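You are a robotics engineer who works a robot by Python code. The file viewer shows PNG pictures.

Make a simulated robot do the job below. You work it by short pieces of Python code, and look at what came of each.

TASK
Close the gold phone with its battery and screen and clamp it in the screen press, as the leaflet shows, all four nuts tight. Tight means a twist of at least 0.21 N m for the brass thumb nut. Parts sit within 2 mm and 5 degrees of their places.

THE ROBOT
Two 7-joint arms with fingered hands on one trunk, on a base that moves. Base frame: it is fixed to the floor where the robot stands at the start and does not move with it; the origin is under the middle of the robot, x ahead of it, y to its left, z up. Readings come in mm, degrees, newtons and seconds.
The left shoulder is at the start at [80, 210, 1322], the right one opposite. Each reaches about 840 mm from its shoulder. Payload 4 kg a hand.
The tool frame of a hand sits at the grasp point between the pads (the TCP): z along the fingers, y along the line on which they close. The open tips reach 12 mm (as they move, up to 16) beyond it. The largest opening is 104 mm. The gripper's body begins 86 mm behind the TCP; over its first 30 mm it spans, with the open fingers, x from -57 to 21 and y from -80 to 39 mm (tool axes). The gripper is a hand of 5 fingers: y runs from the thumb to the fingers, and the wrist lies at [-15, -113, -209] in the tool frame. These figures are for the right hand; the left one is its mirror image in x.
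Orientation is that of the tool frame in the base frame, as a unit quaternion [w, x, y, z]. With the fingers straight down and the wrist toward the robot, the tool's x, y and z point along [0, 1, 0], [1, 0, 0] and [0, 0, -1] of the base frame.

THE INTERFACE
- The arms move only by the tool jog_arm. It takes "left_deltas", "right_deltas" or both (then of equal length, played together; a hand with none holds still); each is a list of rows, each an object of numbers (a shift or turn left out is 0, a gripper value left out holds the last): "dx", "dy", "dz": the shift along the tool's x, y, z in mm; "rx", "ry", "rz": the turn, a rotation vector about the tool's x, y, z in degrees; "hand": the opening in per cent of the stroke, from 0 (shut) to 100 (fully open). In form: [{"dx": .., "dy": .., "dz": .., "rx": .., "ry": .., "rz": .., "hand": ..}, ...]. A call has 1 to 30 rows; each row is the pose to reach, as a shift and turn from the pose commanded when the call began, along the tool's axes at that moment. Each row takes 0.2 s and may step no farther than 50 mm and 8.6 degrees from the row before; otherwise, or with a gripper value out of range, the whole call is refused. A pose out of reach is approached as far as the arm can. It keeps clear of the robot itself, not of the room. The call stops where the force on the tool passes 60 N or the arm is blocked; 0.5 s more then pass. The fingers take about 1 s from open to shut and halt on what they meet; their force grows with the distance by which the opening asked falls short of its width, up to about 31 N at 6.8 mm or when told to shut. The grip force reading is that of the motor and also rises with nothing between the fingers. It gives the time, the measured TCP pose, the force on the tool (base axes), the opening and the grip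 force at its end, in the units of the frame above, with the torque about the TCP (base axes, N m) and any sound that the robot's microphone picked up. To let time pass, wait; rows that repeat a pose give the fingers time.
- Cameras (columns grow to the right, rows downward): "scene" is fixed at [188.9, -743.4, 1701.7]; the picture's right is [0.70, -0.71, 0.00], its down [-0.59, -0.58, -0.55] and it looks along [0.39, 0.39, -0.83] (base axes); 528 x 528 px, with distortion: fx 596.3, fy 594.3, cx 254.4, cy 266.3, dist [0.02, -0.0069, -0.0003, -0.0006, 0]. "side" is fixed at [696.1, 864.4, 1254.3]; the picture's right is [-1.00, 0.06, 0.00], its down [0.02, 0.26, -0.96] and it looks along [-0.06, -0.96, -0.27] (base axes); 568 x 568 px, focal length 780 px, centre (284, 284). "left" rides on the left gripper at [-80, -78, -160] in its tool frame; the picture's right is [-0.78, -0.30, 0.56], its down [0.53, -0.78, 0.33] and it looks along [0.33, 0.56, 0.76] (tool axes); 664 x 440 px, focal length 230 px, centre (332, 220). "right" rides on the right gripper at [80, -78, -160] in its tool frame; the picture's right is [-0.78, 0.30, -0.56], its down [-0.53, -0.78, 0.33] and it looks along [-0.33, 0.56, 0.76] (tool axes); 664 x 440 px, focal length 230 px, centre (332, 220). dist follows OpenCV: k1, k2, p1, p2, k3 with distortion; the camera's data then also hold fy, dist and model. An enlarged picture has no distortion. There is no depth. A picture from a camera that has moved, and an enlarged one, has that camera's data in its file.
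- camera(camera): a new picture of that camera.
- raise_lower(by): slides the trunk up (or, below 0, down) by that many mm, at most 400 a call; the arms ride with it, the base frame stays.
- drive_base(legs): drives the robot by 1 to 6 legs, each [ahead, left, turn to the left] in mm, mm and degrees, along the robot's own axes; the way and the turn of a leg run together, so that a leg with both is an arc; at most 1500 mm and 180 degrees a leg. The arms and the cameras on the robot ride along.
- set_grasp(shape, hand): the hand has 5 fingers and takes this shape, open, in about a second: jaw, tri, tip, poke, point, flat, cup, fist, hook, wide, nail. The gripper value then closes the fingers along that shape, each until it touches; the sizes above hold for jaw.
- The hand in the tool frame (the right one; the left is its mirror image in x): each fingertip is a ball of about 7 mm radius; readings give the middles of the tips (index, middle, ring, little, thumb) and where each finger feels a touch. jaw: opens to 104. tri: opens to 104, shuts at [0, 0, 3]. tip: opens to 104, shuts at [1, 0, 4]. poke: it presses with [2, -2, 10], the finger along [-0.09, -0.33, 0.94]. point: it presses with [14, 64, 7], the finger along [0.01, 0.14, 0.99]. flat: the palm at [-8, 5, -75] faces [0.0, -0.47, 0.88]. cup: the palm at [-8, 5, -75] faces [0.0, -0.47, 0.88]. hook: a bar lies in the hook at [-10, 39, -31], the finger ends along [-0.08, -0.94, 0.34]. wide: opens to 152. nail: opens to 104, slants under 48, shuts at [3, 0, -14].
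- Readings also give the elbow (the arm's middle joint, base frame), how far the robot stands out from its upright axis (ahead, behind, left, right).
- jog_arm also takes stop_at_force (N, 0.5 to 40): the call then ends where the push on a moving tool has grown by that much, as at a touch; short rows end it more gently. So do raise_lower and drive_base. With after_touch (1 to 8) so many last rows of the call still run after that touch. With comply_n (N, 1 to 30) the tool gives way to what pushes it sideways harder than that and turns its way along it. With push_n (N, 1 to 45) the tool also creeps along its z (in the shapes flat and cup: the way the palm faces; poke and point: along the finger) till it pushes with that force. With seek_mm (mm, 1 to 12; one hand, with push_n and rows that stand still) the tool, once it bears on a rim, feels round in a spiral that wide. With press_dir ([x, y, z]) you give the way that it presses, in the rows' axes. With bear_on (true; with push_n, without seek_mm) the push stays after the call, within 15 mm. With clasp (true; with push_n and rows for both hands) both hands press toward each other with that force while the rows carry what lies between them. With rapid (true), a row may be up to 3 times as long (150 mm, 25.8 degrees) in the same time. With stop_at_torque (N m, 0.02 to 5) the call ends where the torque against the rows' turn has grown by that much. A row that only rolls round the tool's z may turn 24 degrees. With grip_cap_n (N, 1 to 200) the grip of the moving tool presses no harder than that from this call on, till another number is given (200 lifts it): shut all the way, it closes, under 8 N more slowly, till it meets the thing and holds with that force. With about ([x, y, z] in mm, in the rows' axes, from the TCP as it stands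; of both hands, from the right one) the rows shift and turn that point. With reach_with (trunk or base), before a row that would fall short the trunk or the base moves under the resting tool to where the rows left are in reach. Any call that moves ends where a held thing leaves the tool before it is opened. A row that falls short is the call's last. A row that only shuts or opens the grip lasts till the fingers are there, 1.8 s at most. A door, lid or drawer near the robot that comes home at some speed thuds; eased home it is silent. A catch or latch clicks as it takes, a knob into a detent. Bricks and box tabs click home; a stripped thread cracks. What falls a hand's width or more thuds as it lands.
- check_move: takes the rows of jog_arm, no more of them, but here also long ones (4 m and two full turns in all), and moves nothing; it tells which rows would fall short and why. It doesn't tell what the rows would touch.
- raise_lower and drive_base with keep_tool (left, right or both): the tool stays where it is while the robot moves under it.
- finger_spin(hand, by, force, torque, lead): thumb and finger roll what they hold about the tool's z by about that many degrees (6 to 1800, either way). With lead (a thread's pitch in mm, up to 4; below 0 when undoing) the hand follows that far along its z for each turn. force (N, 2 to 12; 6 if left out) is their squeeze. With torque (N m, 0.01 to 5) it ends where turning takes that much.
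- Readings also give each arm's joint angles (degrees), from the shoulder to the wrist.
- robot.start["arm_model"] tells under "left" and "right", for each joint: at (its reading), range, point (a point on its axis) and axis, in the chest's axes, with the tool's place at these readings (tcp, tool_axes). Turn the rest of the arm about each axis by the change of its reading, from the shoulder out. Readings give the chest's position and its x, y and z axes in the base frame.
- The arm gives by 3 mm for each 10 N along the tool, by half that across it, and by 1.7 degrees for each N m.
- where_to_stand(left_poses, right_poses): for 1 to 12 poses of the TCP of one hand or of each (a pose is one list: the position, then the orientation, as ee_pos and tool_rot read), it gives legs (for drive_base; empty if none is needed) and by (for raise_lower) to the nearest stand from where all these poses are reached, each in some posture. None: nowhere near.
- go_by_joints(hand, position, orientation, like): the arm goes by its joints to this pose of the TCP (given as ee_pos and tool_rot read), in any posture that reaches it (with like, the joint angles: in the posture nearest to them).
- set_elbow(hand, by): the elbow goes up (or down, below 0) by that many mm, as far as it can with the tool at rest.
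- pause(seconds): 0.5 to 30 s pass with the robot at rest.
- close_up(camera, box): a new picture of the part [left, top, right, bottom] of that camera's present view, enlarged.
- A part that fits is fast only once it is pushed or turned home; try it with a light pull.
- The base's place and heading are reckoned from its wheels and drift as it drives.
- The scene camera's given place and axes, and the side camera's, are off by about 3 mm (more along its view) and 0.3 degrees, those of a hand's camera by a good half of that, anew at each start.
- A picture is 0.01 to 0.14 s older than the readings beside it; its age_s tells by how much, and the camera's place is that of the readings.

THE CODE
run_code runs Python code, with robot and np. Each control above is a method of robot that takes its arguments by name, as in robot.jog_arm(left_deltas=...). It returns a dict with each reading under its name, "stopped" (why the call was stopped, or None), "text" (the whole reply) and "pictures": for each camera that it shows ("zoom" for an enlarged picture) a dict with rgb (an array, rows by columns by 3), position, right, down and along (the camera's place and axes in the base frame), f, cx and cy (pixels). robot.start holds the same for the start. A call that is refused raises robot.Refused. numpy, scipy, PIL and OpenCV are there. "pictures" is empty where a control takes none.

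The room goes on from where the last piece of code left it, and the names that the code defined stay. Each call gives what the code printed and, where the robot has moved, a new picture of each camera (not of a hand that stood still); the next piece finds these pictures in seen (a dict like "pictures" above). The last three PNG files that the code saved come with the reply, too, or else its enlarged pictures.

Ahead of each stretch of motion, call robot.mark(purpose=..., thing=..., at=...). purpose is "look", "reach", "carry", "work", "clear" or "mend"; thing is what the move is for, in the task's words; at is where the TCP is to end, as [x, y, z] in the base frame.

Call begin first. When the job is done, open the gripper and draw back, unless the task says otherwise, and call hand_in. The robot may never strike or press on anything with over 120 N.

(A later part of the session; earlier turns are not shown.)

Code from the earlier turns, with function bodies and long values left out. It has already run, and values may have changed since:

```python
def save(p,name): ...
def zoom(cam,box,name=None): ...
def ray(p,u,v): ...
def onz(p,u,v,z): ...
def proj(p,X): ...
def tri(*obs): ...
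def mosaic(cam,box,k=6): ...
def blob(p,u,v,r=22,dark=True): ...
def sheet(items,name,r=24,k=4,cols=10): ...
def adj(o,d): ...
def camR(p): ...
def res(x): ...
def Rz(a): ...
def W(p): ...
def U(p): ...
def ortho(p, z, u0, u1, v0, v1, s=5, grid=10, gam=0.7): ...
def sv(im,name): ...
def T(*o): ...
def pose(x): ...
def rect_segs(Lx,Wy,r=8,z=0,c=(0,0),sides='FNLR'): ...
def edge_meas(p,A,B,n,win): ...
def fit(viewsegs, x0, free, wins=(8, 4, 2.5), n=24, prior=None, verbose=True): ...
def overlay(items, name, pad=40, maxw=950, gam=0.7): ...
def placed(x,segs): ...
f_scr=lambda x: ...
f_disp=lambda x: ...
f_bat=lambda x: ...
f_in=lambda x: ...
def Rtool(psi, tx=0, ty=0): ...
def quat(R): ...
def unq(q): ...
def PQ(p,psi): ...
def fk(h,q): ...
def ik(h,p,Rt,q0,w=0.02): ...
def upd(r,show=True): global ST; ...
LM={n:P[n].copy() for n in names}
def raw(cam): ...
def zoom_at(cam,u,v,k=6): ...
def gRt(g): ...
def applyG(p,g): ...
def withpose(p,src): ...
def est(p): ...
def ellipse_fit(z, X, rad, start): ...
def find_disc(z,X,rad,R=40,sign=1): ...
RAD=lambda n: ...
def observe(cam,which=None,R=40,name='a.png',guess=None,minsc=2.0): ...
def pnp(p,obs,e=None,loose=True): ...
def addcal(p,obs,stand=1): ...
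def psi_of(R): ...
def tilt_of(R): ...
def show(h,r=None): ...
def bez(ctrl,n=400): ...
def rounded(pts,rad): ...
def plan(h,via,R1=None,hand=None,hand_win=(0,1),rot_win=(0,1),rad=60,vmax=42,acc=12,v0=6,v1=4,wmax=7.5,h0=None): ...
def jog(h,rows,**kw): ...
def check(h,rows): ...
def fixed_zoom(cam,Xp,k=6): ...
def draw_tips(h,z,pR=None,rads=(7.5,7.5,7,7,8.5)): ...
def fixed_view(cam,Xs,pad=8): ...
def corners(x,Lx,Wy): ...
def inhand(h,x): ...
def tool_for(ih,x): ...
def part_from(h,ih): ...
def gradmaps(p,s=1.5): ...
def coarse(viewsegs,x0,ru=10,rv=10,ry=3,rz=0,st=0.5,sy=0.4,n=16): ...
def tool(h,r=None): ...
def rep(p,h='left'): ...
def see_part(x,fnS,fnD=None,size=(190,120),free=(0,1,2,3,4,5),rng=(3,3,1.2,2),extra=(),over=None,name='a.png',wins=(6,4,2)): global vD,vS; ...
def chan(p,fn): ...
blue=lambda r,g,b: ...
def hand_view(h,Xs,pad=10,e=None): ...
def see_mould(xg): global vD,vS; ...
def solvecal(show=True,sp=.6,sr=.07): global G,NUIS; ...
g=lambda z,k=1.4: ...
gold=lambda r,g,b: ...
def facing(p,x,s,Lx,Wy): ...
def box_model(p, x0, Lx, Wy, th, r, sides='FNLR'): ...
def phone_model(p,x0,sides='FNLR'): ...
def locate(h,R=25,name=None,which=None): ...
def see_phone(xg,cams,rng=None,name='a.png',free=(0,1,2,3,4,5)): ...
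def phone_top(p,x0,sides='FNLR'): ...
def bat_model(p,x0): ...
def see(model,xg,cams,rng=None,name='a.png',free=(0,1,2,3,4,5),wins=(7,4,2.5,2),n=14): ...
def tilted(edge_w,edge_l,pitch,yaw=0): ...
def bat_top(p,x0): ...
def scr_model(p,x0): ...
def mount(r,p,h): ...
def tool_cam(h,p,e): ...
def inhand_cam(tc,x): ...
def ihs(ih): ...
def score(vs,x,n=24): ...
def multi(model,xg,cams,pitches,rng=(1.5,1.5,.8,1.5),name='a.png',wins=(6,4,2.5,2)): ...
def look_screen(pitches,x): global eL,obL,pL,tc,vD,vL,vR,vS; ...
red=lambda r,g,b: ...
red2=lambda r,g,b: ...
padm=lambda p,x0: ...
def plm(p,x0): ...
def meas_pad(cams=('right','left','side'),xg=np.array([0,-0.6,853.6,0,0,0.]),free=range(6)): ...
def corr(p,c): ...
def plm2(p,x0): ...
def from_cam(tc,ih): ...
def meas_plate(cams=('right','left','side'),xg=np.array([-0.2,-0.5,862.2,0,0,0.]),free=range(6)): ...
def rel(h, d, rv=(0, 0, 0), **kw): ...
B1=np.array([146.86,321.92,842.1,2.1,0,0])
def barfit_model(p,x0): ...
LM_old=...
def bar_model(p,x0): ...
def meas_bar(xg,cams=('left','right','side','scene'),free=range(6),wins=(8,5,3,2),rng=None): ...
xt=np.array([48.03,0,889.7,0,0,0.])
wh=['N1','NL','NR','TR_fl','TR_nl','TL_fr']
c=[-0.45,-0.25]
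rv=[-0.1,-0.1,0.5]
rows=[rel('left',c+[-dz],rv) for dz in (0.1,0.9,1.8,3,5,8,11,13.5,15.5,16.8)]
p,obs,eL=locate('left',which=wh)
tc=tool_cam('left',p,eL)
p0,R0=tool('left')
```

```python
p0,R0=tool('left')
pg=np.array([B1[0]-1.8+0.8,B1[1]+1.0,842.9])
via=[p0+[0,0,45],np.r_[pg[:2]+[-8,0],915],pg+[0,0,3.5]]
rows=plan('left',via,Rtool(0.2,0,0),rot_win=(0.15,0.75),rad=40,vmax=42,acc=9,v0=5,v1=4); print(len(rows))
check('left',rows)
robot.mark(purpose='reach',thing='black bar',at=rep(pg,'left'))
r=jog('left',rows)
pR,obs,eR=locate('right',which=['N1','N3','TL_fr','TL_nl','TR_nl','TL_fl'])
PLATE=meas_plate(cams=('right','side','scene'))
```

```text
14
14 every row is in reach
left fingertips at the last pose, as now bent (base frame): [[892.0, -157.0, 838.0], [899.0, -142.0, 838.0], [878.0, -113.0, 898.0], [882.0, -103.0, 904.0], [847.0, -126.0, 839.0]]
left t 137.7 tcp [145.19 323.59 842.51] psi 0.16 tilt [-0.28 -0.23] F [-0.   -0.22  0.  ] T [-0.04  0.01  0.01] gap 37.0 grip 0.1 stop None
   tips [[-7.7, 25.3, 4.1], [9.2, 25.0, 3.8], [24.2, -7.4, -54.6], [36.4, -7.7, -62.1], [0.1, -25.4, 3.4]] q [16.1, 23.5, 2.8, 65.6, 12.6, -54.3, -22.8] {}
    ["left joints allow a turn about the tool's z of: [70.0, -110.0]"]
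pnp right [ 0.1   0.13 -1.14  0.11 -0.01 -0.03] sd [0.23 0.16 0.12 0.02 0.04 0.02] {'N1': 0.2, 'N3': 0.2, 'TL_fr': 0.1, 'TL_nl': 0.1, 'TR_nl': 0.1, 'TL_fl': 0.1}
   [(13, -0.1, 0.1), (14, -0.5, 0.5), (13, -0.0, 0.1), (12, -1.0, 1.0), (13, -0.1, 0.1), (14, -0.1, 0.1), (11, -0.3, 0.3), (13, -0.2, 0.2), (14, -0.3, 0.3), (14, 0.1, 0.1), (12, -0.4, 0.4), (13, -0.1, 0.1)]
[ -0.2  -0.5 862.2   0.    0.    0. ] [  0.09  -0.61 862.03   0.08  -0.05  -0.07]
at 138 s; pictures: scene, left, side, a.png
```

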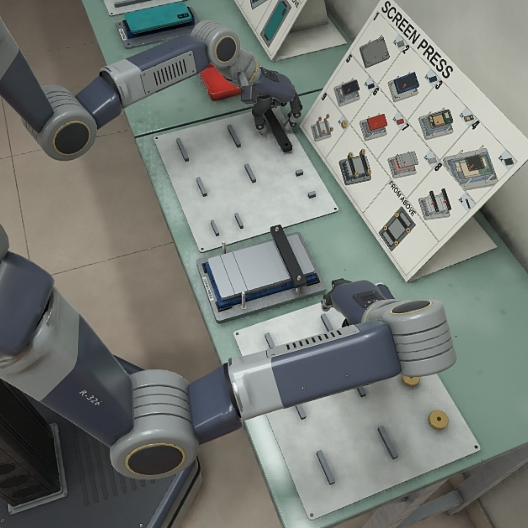

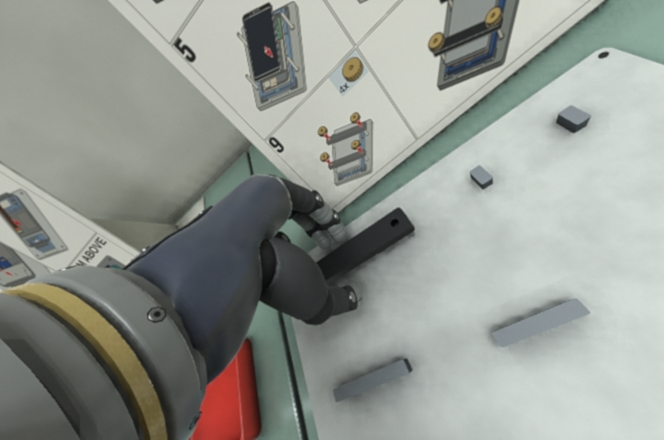

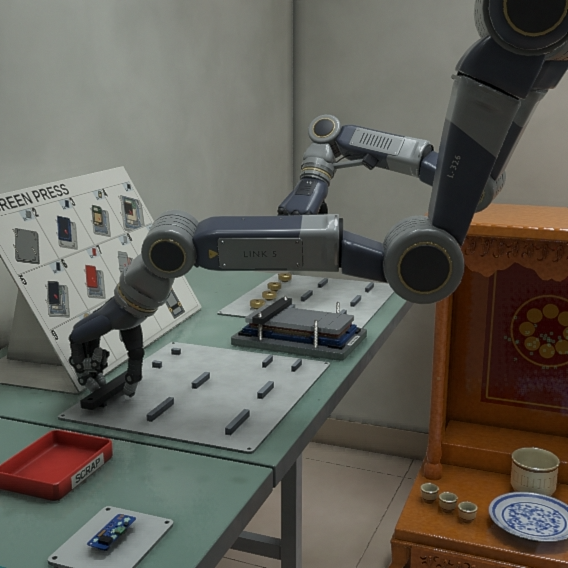

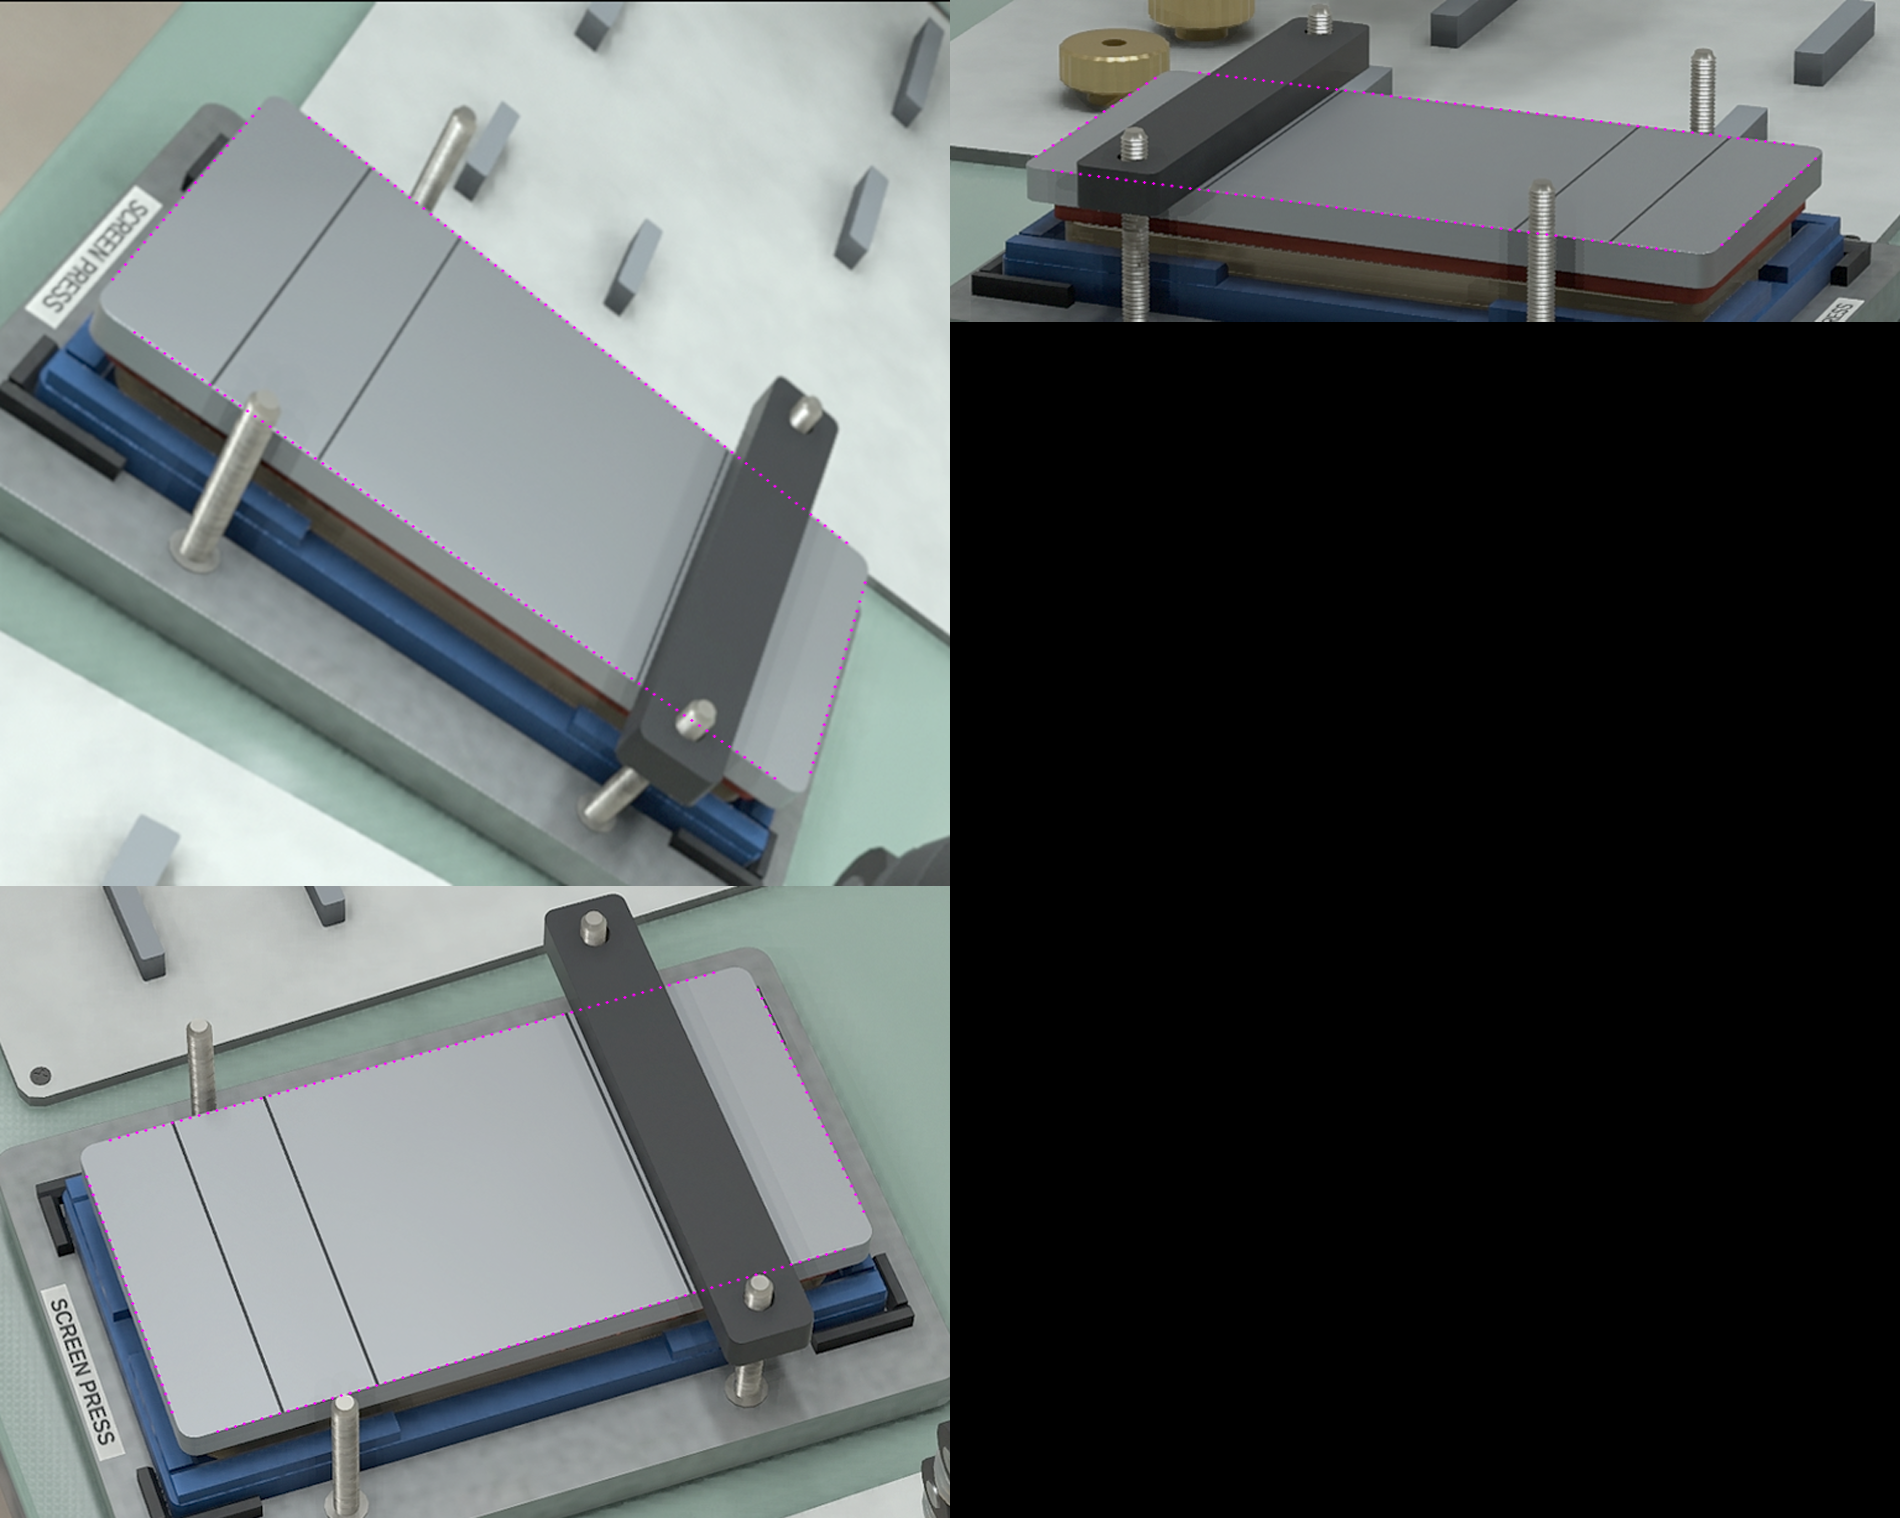

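```python
p,obs,eL=locate('left'); tc=tool_cam('left',p,eL); print(tc[0], psi_of(tc[1]), tilt_of(tc[1]))
b=meas_bar(B1,free=(0,1,2,3))
```

```text
pnp left [-0.21  1.33 -0.08 -0.14 -0.01  0.1 ] sd [3.98 5.17 5.64 1.58 1.57 0.35] {'B1b': 0.0, 'TL_fr': 0.0}
[144.95 323.64 843.3 ] 0.24805153175076064 [-0.29 -0.11]
   [(10, -0.0, 0.1), (9, -0.0, 0.1), 0, (14, 0.2, 0.2), (8, -0.0, 0.1), (14, -0.1, 0.1), (14, 0.4, 0.4), (6, -0.1, 0.2), (14, 0.4, 0.4), (14, 0.2, 0.2), (10, -0.0, 0.1), (14, -0.2, 0.2), (12, 0.1, 0.1), (7, 0.3, 0.5), (14, 0.1, 0.1), 0, (9, 0.2, 0.2), (14, -0.1, 0.1), (13, -0.0, 0.0), (11, -0.0, 0.1), 0, (12, 0.3, 0.4), (12, 0.1, 0.1), (14, 0.0, 0.0)]
[146.86 321.92 842.1    2.1    0.     0.  ] [146.86 321.89 842.05   2.1    0.     0.  ]
at 138 s; pictures: a.png
```

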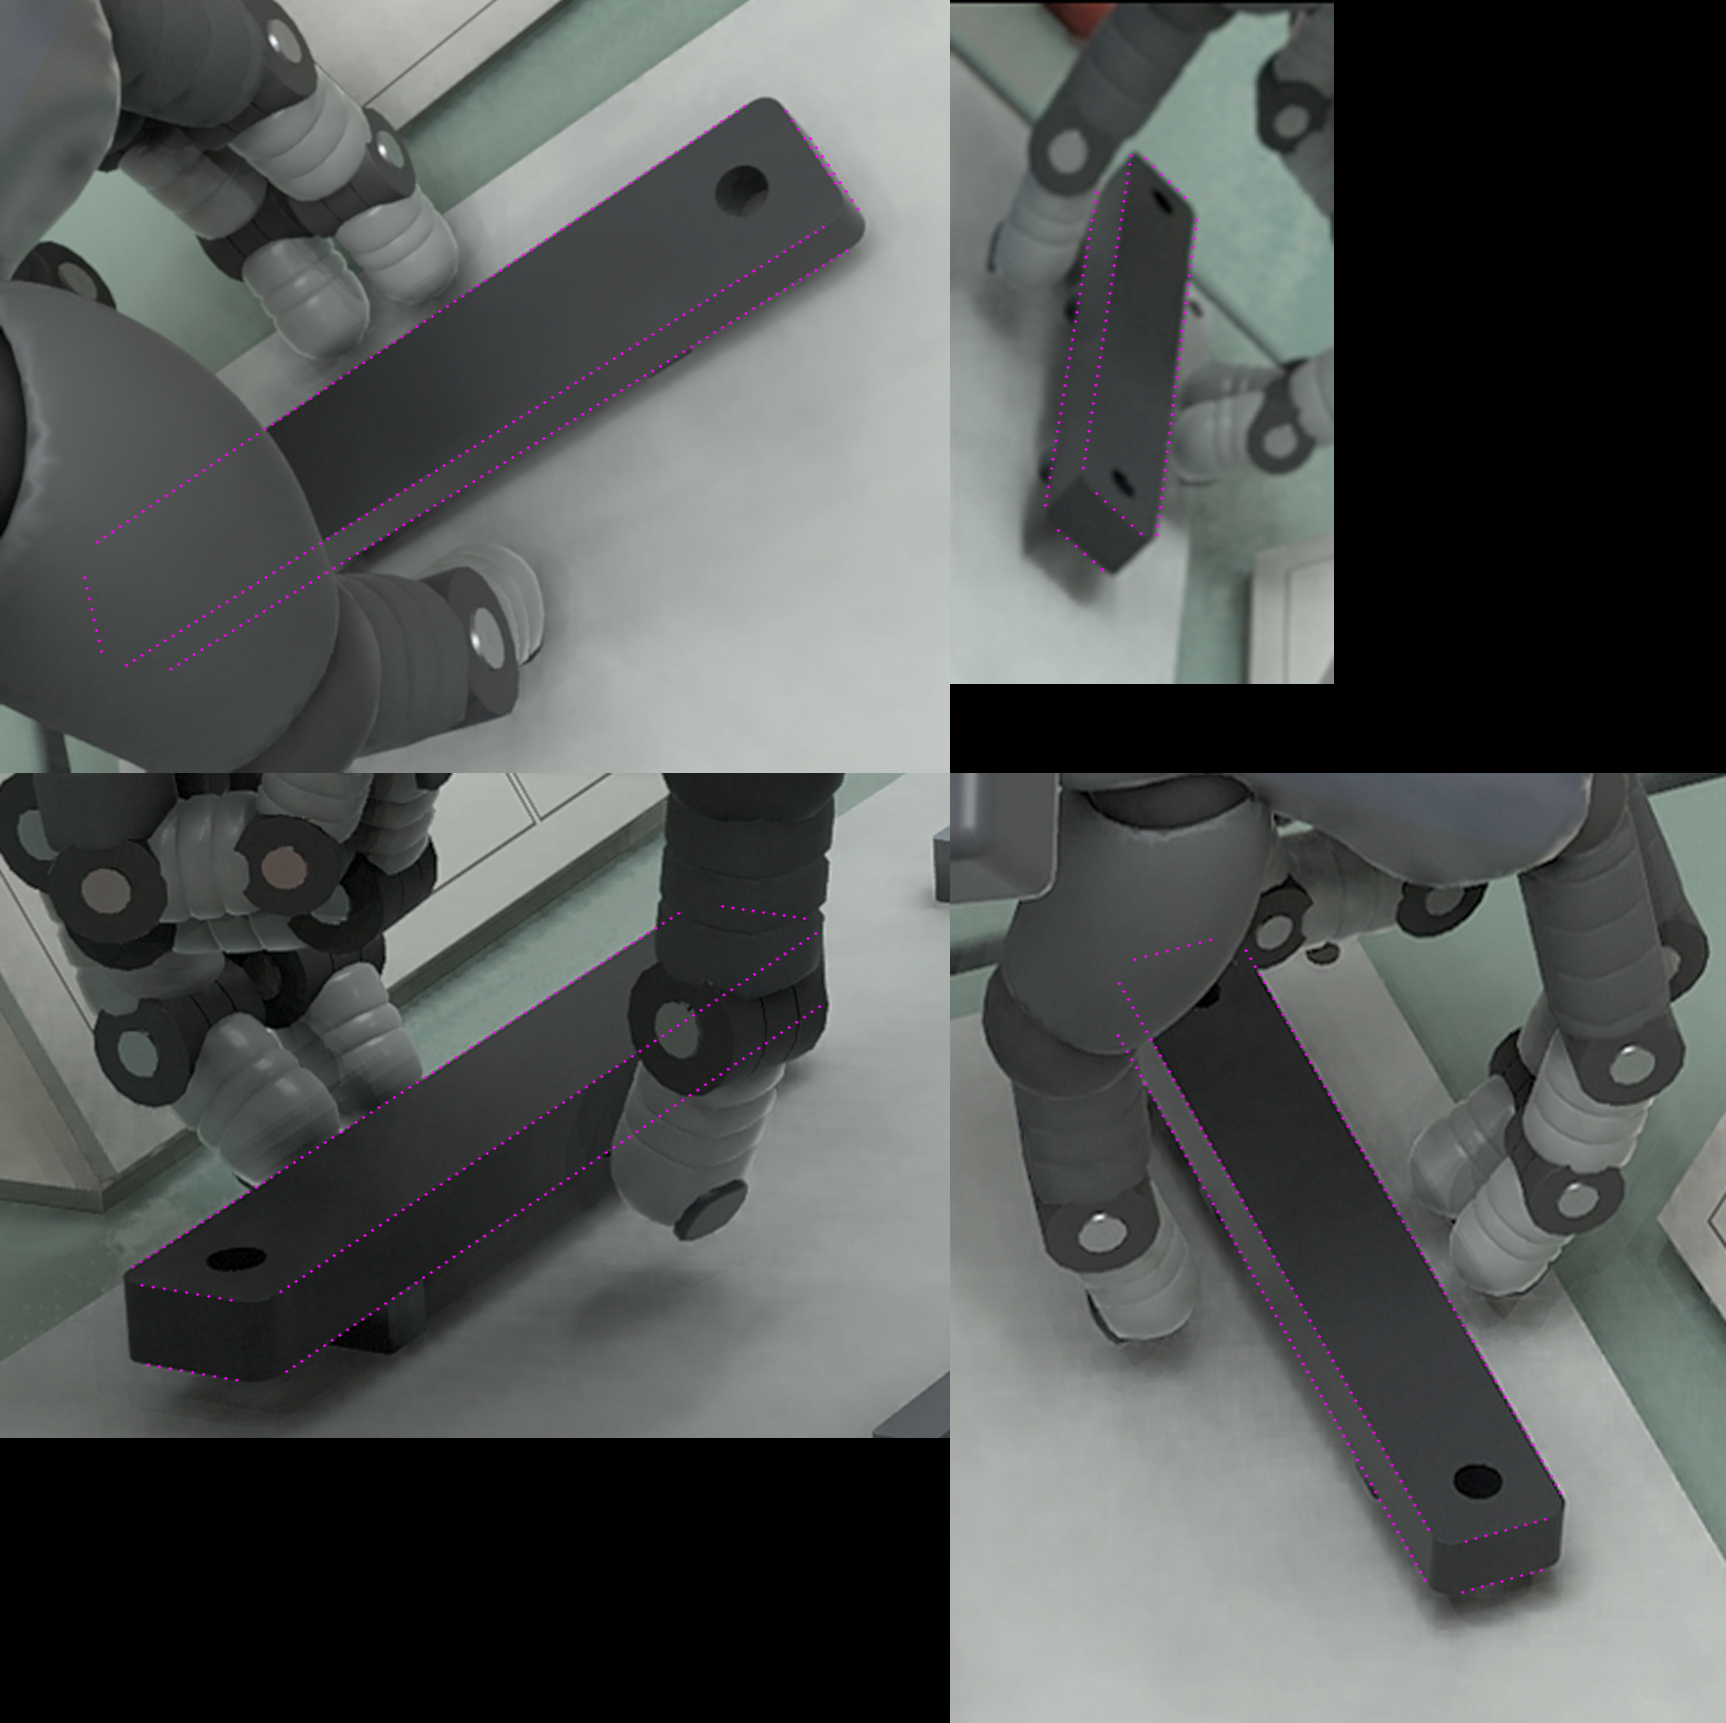

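```python
c=[-0.1,-1.6,-0.6]
r=jog('left',[rel('left',c,[0,-0.3,0],hand=28),rel('left',c,[0,-0.3,0],hand=23),rel('left',c,[0,-0.3,0],hand=8)],grip_cap_n=18)
for k in ('B1a','B1b'): LM_old[k]=LM.pop(k)
b=meas_bar(B1,cams=('right','side','scene'),free=range(6))
ih=inhand('left',b); print(ih[0])
```

```text
left t 139.3 tcp [145.72 322.29 842.61] psi 0.16 tilt [-0.28 -0.23] F [ 0.13 -0.49 -0.3 ] T [-0.05 -0.01 -0.03] gap 19.0 grip 18.2 stop None
   tips [[-7.9, 16.6, 4.5], [9.8, 15.8, 2.9], [24.5, -7.0, -61.5], [36.0, -6.4, -67.2], [-0.7, -13.8, 2.1]] q [15.9, 23.2, 2.7, 65.8, 12.5, -54.2, -22.5] {'left_touch': [[-8.1, 11.4, 4.7], [8.2, 11.6, 3.1], None, None, [0.1, -8.2, 2.6]]}
    ["left joints allow a turn about the tool's z of: [70.0, -110.0]"]
   [(14, 0.6, 0.6), (6, 0.2, 0.7), (10, 0.5, 0.5), (14, 0.2, 0.2), (6, -1.0, 1.0), (13, -0.3, 0.3), (11, 0.0, 0.1), (10, 0.4, 0.4), (14, 0.2, 0.2), (8, 0.1, 0.1), (10, 0.1, 0.1), (14, -0.0, 0.0), (13, -0.0, 0.0), (7, 0.0, 0.1), 0, (12, 0.3, 0.3), (9, -0.1, 0.2), (14, -0.1, 0.1)]
[146.86 321.92 842.1    2.1    0.     0.  ] [145.61 321.99 842.19   2.19   0.01   1.03]
[-0.3  -0.11  0.42]
at 139 s; pictures: scene, left, side, a.png
```

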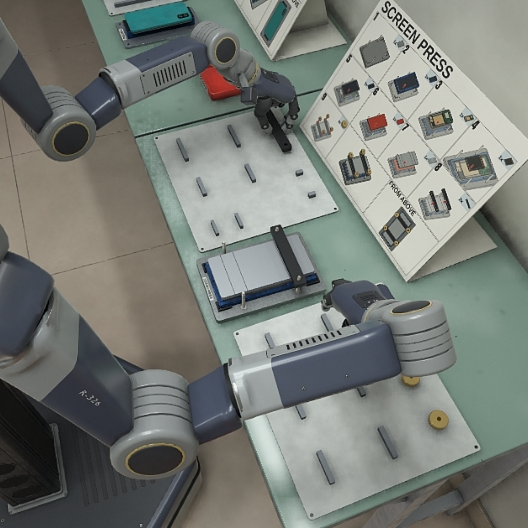

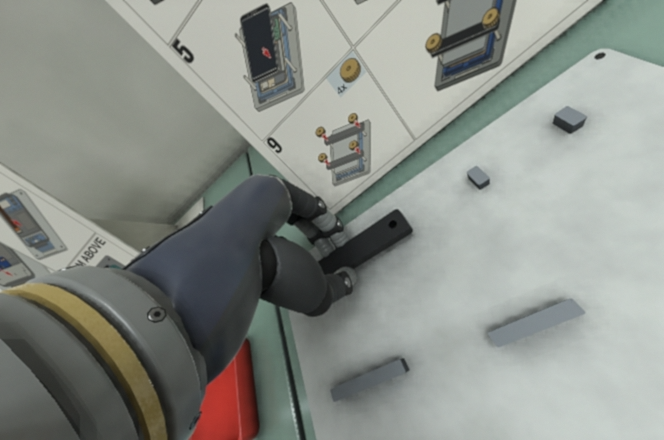

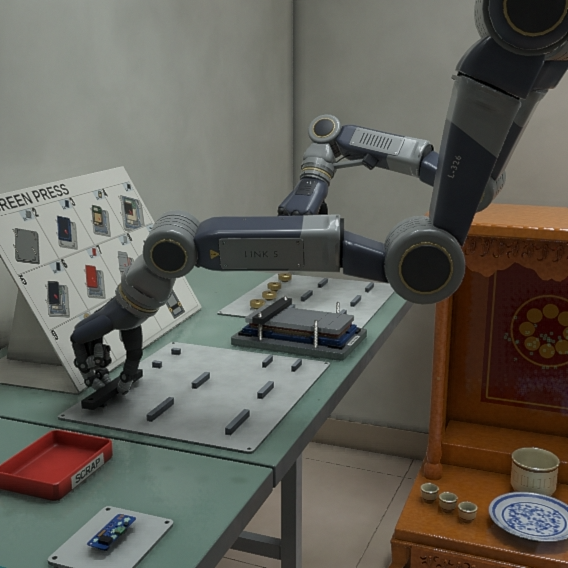

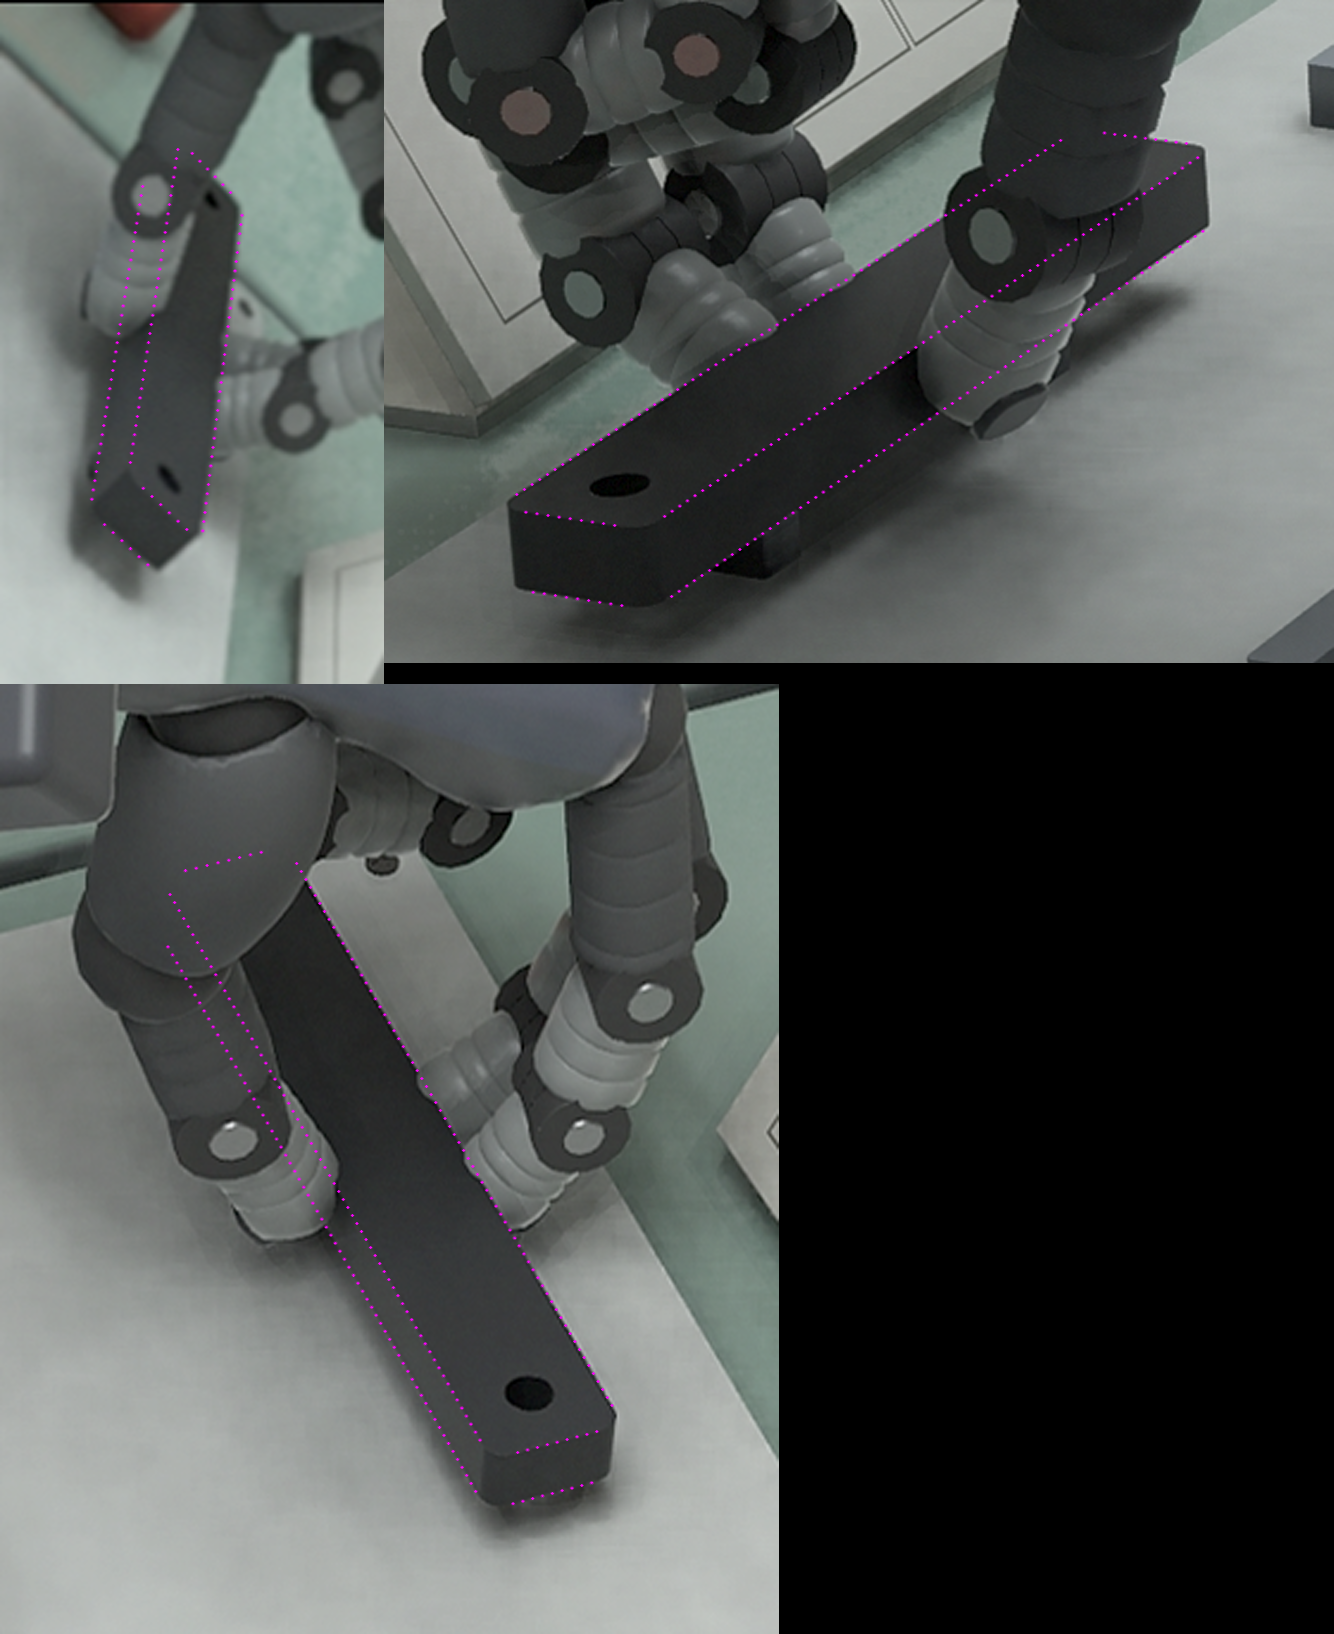

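```python
p0,R0=tool('left')
pt,Rt_=tool_for(ih,np.array([-48.03,0,872.1,0,0,0.])); print(pt,psi_of(Rt_),tilt_of(Rt_))
ph=pt+[0,0,22.5]
via=[p0+[0,0,72],np.r_[ph[:2],915],ph]
rows=plan('left',via,Rt_,rot_win=(0.2,0.8),rad=50,vmax=40,acc=6,v0=3,v1=4); check('left',rows)
robot.mark(purpose='carry',thing='black bar',at=rep(pt,'left'))
r=jog('left',rows)
p,obs,eL=locate('left'); tc=tool_cam('left',p,eL); print(tc[0], psi_of(tc[1]), tilt_of(tc[1]))
pR,obs,eR=locate('right',which=['N1','N3','TL_fr','TL_nl','TR_nl','TL_fl'])
xg=part_from('left',ih); print(xg)
b1=meas_bar(xg,rng=(2,2,1,2))
```

```text
[-47.92   0.3  872.52] -2.029523001647989 [ 0.75 -0.23]
17 every row is in reach
left fingertips at the last pose, as now bent (base frame): [[566.0, -359.0, 889.0], [574.0, -344.0, 889.0], [561.0, -318.0, 954.0], [566.0, -308.0, 959.0], [543.0, -338.0, 890.0]]
left t 143.1 tcp [-48.67  -0.09 893.11] psi -2.16 tilt [ 0.8  -0.24] F [-0.53  0.63  0.  ] T [-0.    0.01  0.03] gap 18.7 grip 18.1 stop None
   tips [[-7.8, 16.1, 2.5], [8.9, 14.5, 3.4], [24.9, -4.6, -65.0], [36.6, -5.7, -70.1], [-0.7, -13.8, 2.1]] q [-20.9, 0.2, -25.9, 101.1, -26.6, -74.0, 46.1] {'left_touch': [[-8.4, 10.9, 3.0], [9.1, 12.2, 3.1], None, None, [-0.2, -8.7, 1.8]]}
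    ["left joints allow a turn about the tool's z of: [240.0, -70.0]"]
pnp left [-0.27  1.36  0.19 -0.01  0.13 -0.03] sd [0.28 0.19 0.11 0.04 0.06 0.02] {'FR': 0.2, 'N1': 0.1, 'N2': 0.2, 'N3': 0.2, 'TL_nr': 0.2, 'TR_fl': 0.2, 'TR_nl': 0.3}
[-49.2   -2.11 892.78] -2.0656454085699805 [ 0.88 -0.24]
pnp right [ 0.1   0.1  -1.14  0.1  -0.   -0.03] sd [0.38 0.33 0.12 0.05 0.06 0.04] {'N1': 0.2, 'N3': 0.2, 'TL_fr': 0.2, 'TR_nl': 0.1, 'TL_fl': 0.0}
[-48.78  -0.39 892.69  -0.13  -0.01  -0.05]
   [(9, -0.0, 0.0), (6, 0.3, 0.3), 0, (14, 0.1, 0.1), (7, -0.1, 0.1), (14, -0.1, 0.1), (8, 0.1, 0.2), (13, 0.6, 0.6), (14, 0.6, 0.6), (14, -0.0, 0.1), (13, 0.6, 0.6), (14, -1.1, 1.1), (13, 0.5, 0.5), (10, 0.4, 0.4), (14, 0.4, 0.4), (2, -0.6, 0.6), (8, -0.1, 0.2), (14, -0.0, 0.1), (12, -0.1, 0.2), (11, 0.0, 0.1), 0, (12, 0.5, 0.7), (10, -0.2, 0.3), (14, 0.4, 0.4)]
[-48.78  -0.39 892.69  -0.13  -0.01  -0.05] [-48.25  -2.26 892.39  -0.96   0.24  -0.17]
at 143 s; pictures: scene, left, side, a.png
```

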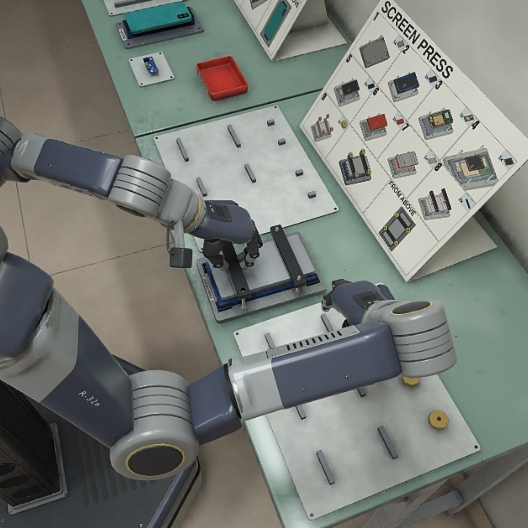

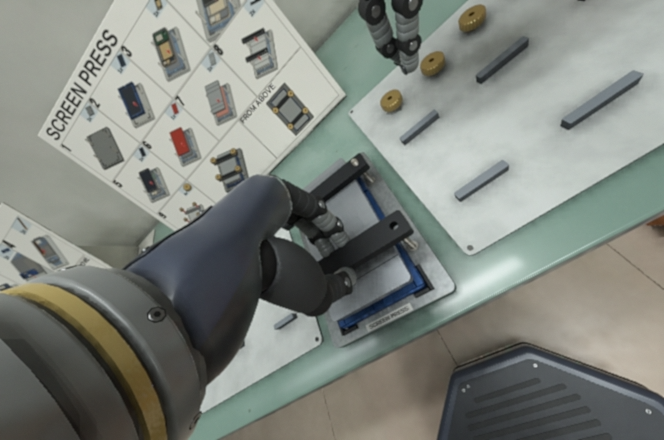

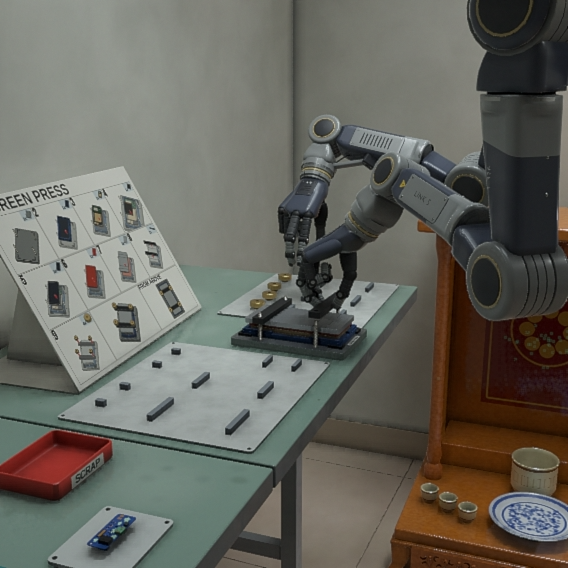

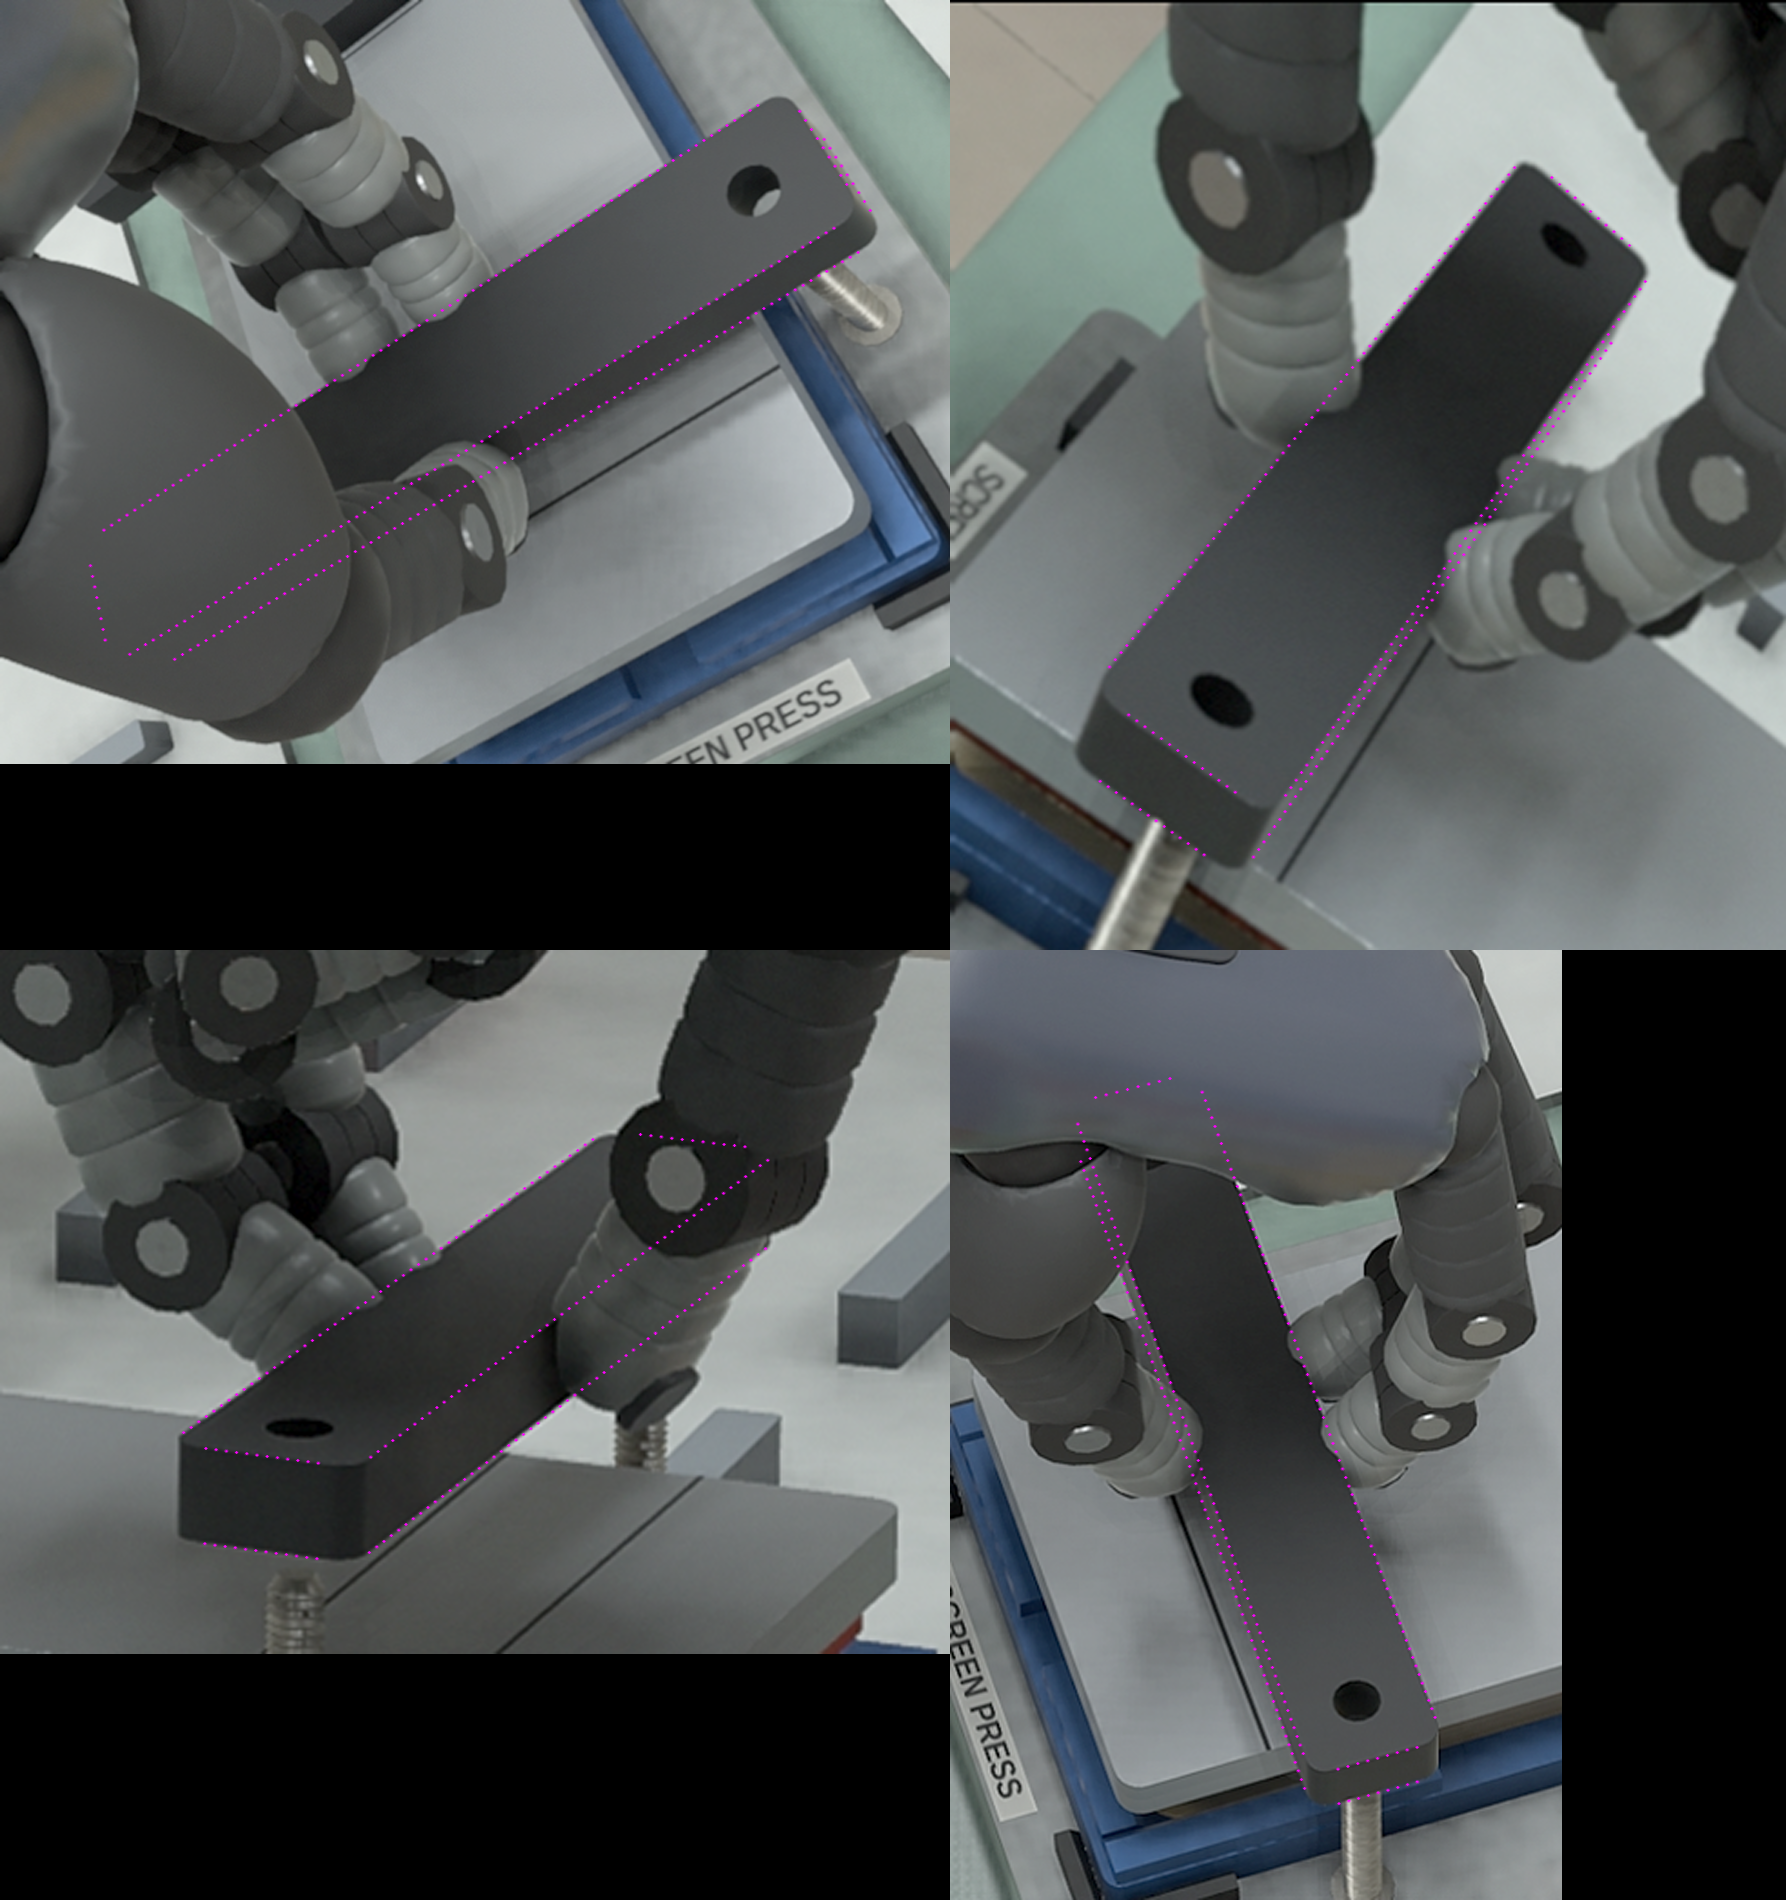

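```python
ih=inhand('left',b1)
xt=np.array([-48.03,0,889.7,0,0,0.])
pt,Rt_=tool_for(ih,xt); p0,R0=tool('left'); print(pt-p0)
rows=plan('left',[pt],Rt_,vmax=2.5,acc=2,v0=2,v1=1); print(len(rows))
r=jog('left',rows)
p,obs,eL=locate('left'); tc=tool_cam('left',p,eL); print(tc[0], psi_of(tc[1]), tilt_of(tc[1]))
b2=meas_bar(xt)
```

```text
[ 0.19  2.26 -2.7 ]
2
left t 143.8 tcp [-48.49   0.66 891.41] psi -1.24 tilt [ 0.64 -0.27] F [ 0.18  0.76 -0.7 ] T [ 0.01  0.02 -0.03] gap 18.7 grip 18.0 stop None
   tips [[-7.8, 16.1, 2.5], [8.9, 14.5, 3.4], [24.9, -4.6, -65.0], [36.6, -5.7, -70.1], [-0.7, -13.8, 2.1]] q [-20.8, 0.0, -25.7, 100.9, -27.0, -74.0, 46.8] {'left_touch': [[-8.6, 10.9, 3.1], [8.8, 11.2, 3.0], None, None, [0.1, -9.7, 1.8]]}
    ["left joints allow a turn about the tool's z of: [240.0, -70.0]"]
pnp left [-0.54  0.32 -0.1   0.01 -0.03 -0.01] sd [0.27 0.18 0.11 0.04 0.06 0.02] {'FR': 0.2, 'N1': 0.1, 'N2': 0.3, 'N3': 0.2, 'TL_nr': 0.2, 'TR_fl': 0.2, 'TR_nl': 0.3}
[-48.99   1.04 890.21] -1.1745841662815386 [ 0.76 -0.17]
   [(9, -0.1, 0.1), (6, 0.3, 0.3), 0, (14, 0.1, 0.1), (7, 0.1, 0.1), (14, -0.2, 0.2), (1, 1.5, 1.5), (13, 0.3, 0.3), (14, 0.5, 0.5), (13, -0.1, 0.1), (14, 0.8, 0.8), (14, -1.1, 1.1), (12, 0.5, 0.5), (10, 0.2, 0.3), (13, 0.4, 0.5), (1, 1.3, 1.3), (8, 0.2, 0.5), (14, 0.1, 0.1), (11, -0.1, 0.2), (9, 0.0, 0.1), 0, (14, 0.6, 0.6), (11, 0.0, 0.4), (14, 0.4, 0.4)]
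[-48.03   0.   889.7    0.     0.     0.  ] [-48.07   0.91 889.82  -0.08   0.29  -0.18]
at 144 s; pictures: scene, side, a.png
```

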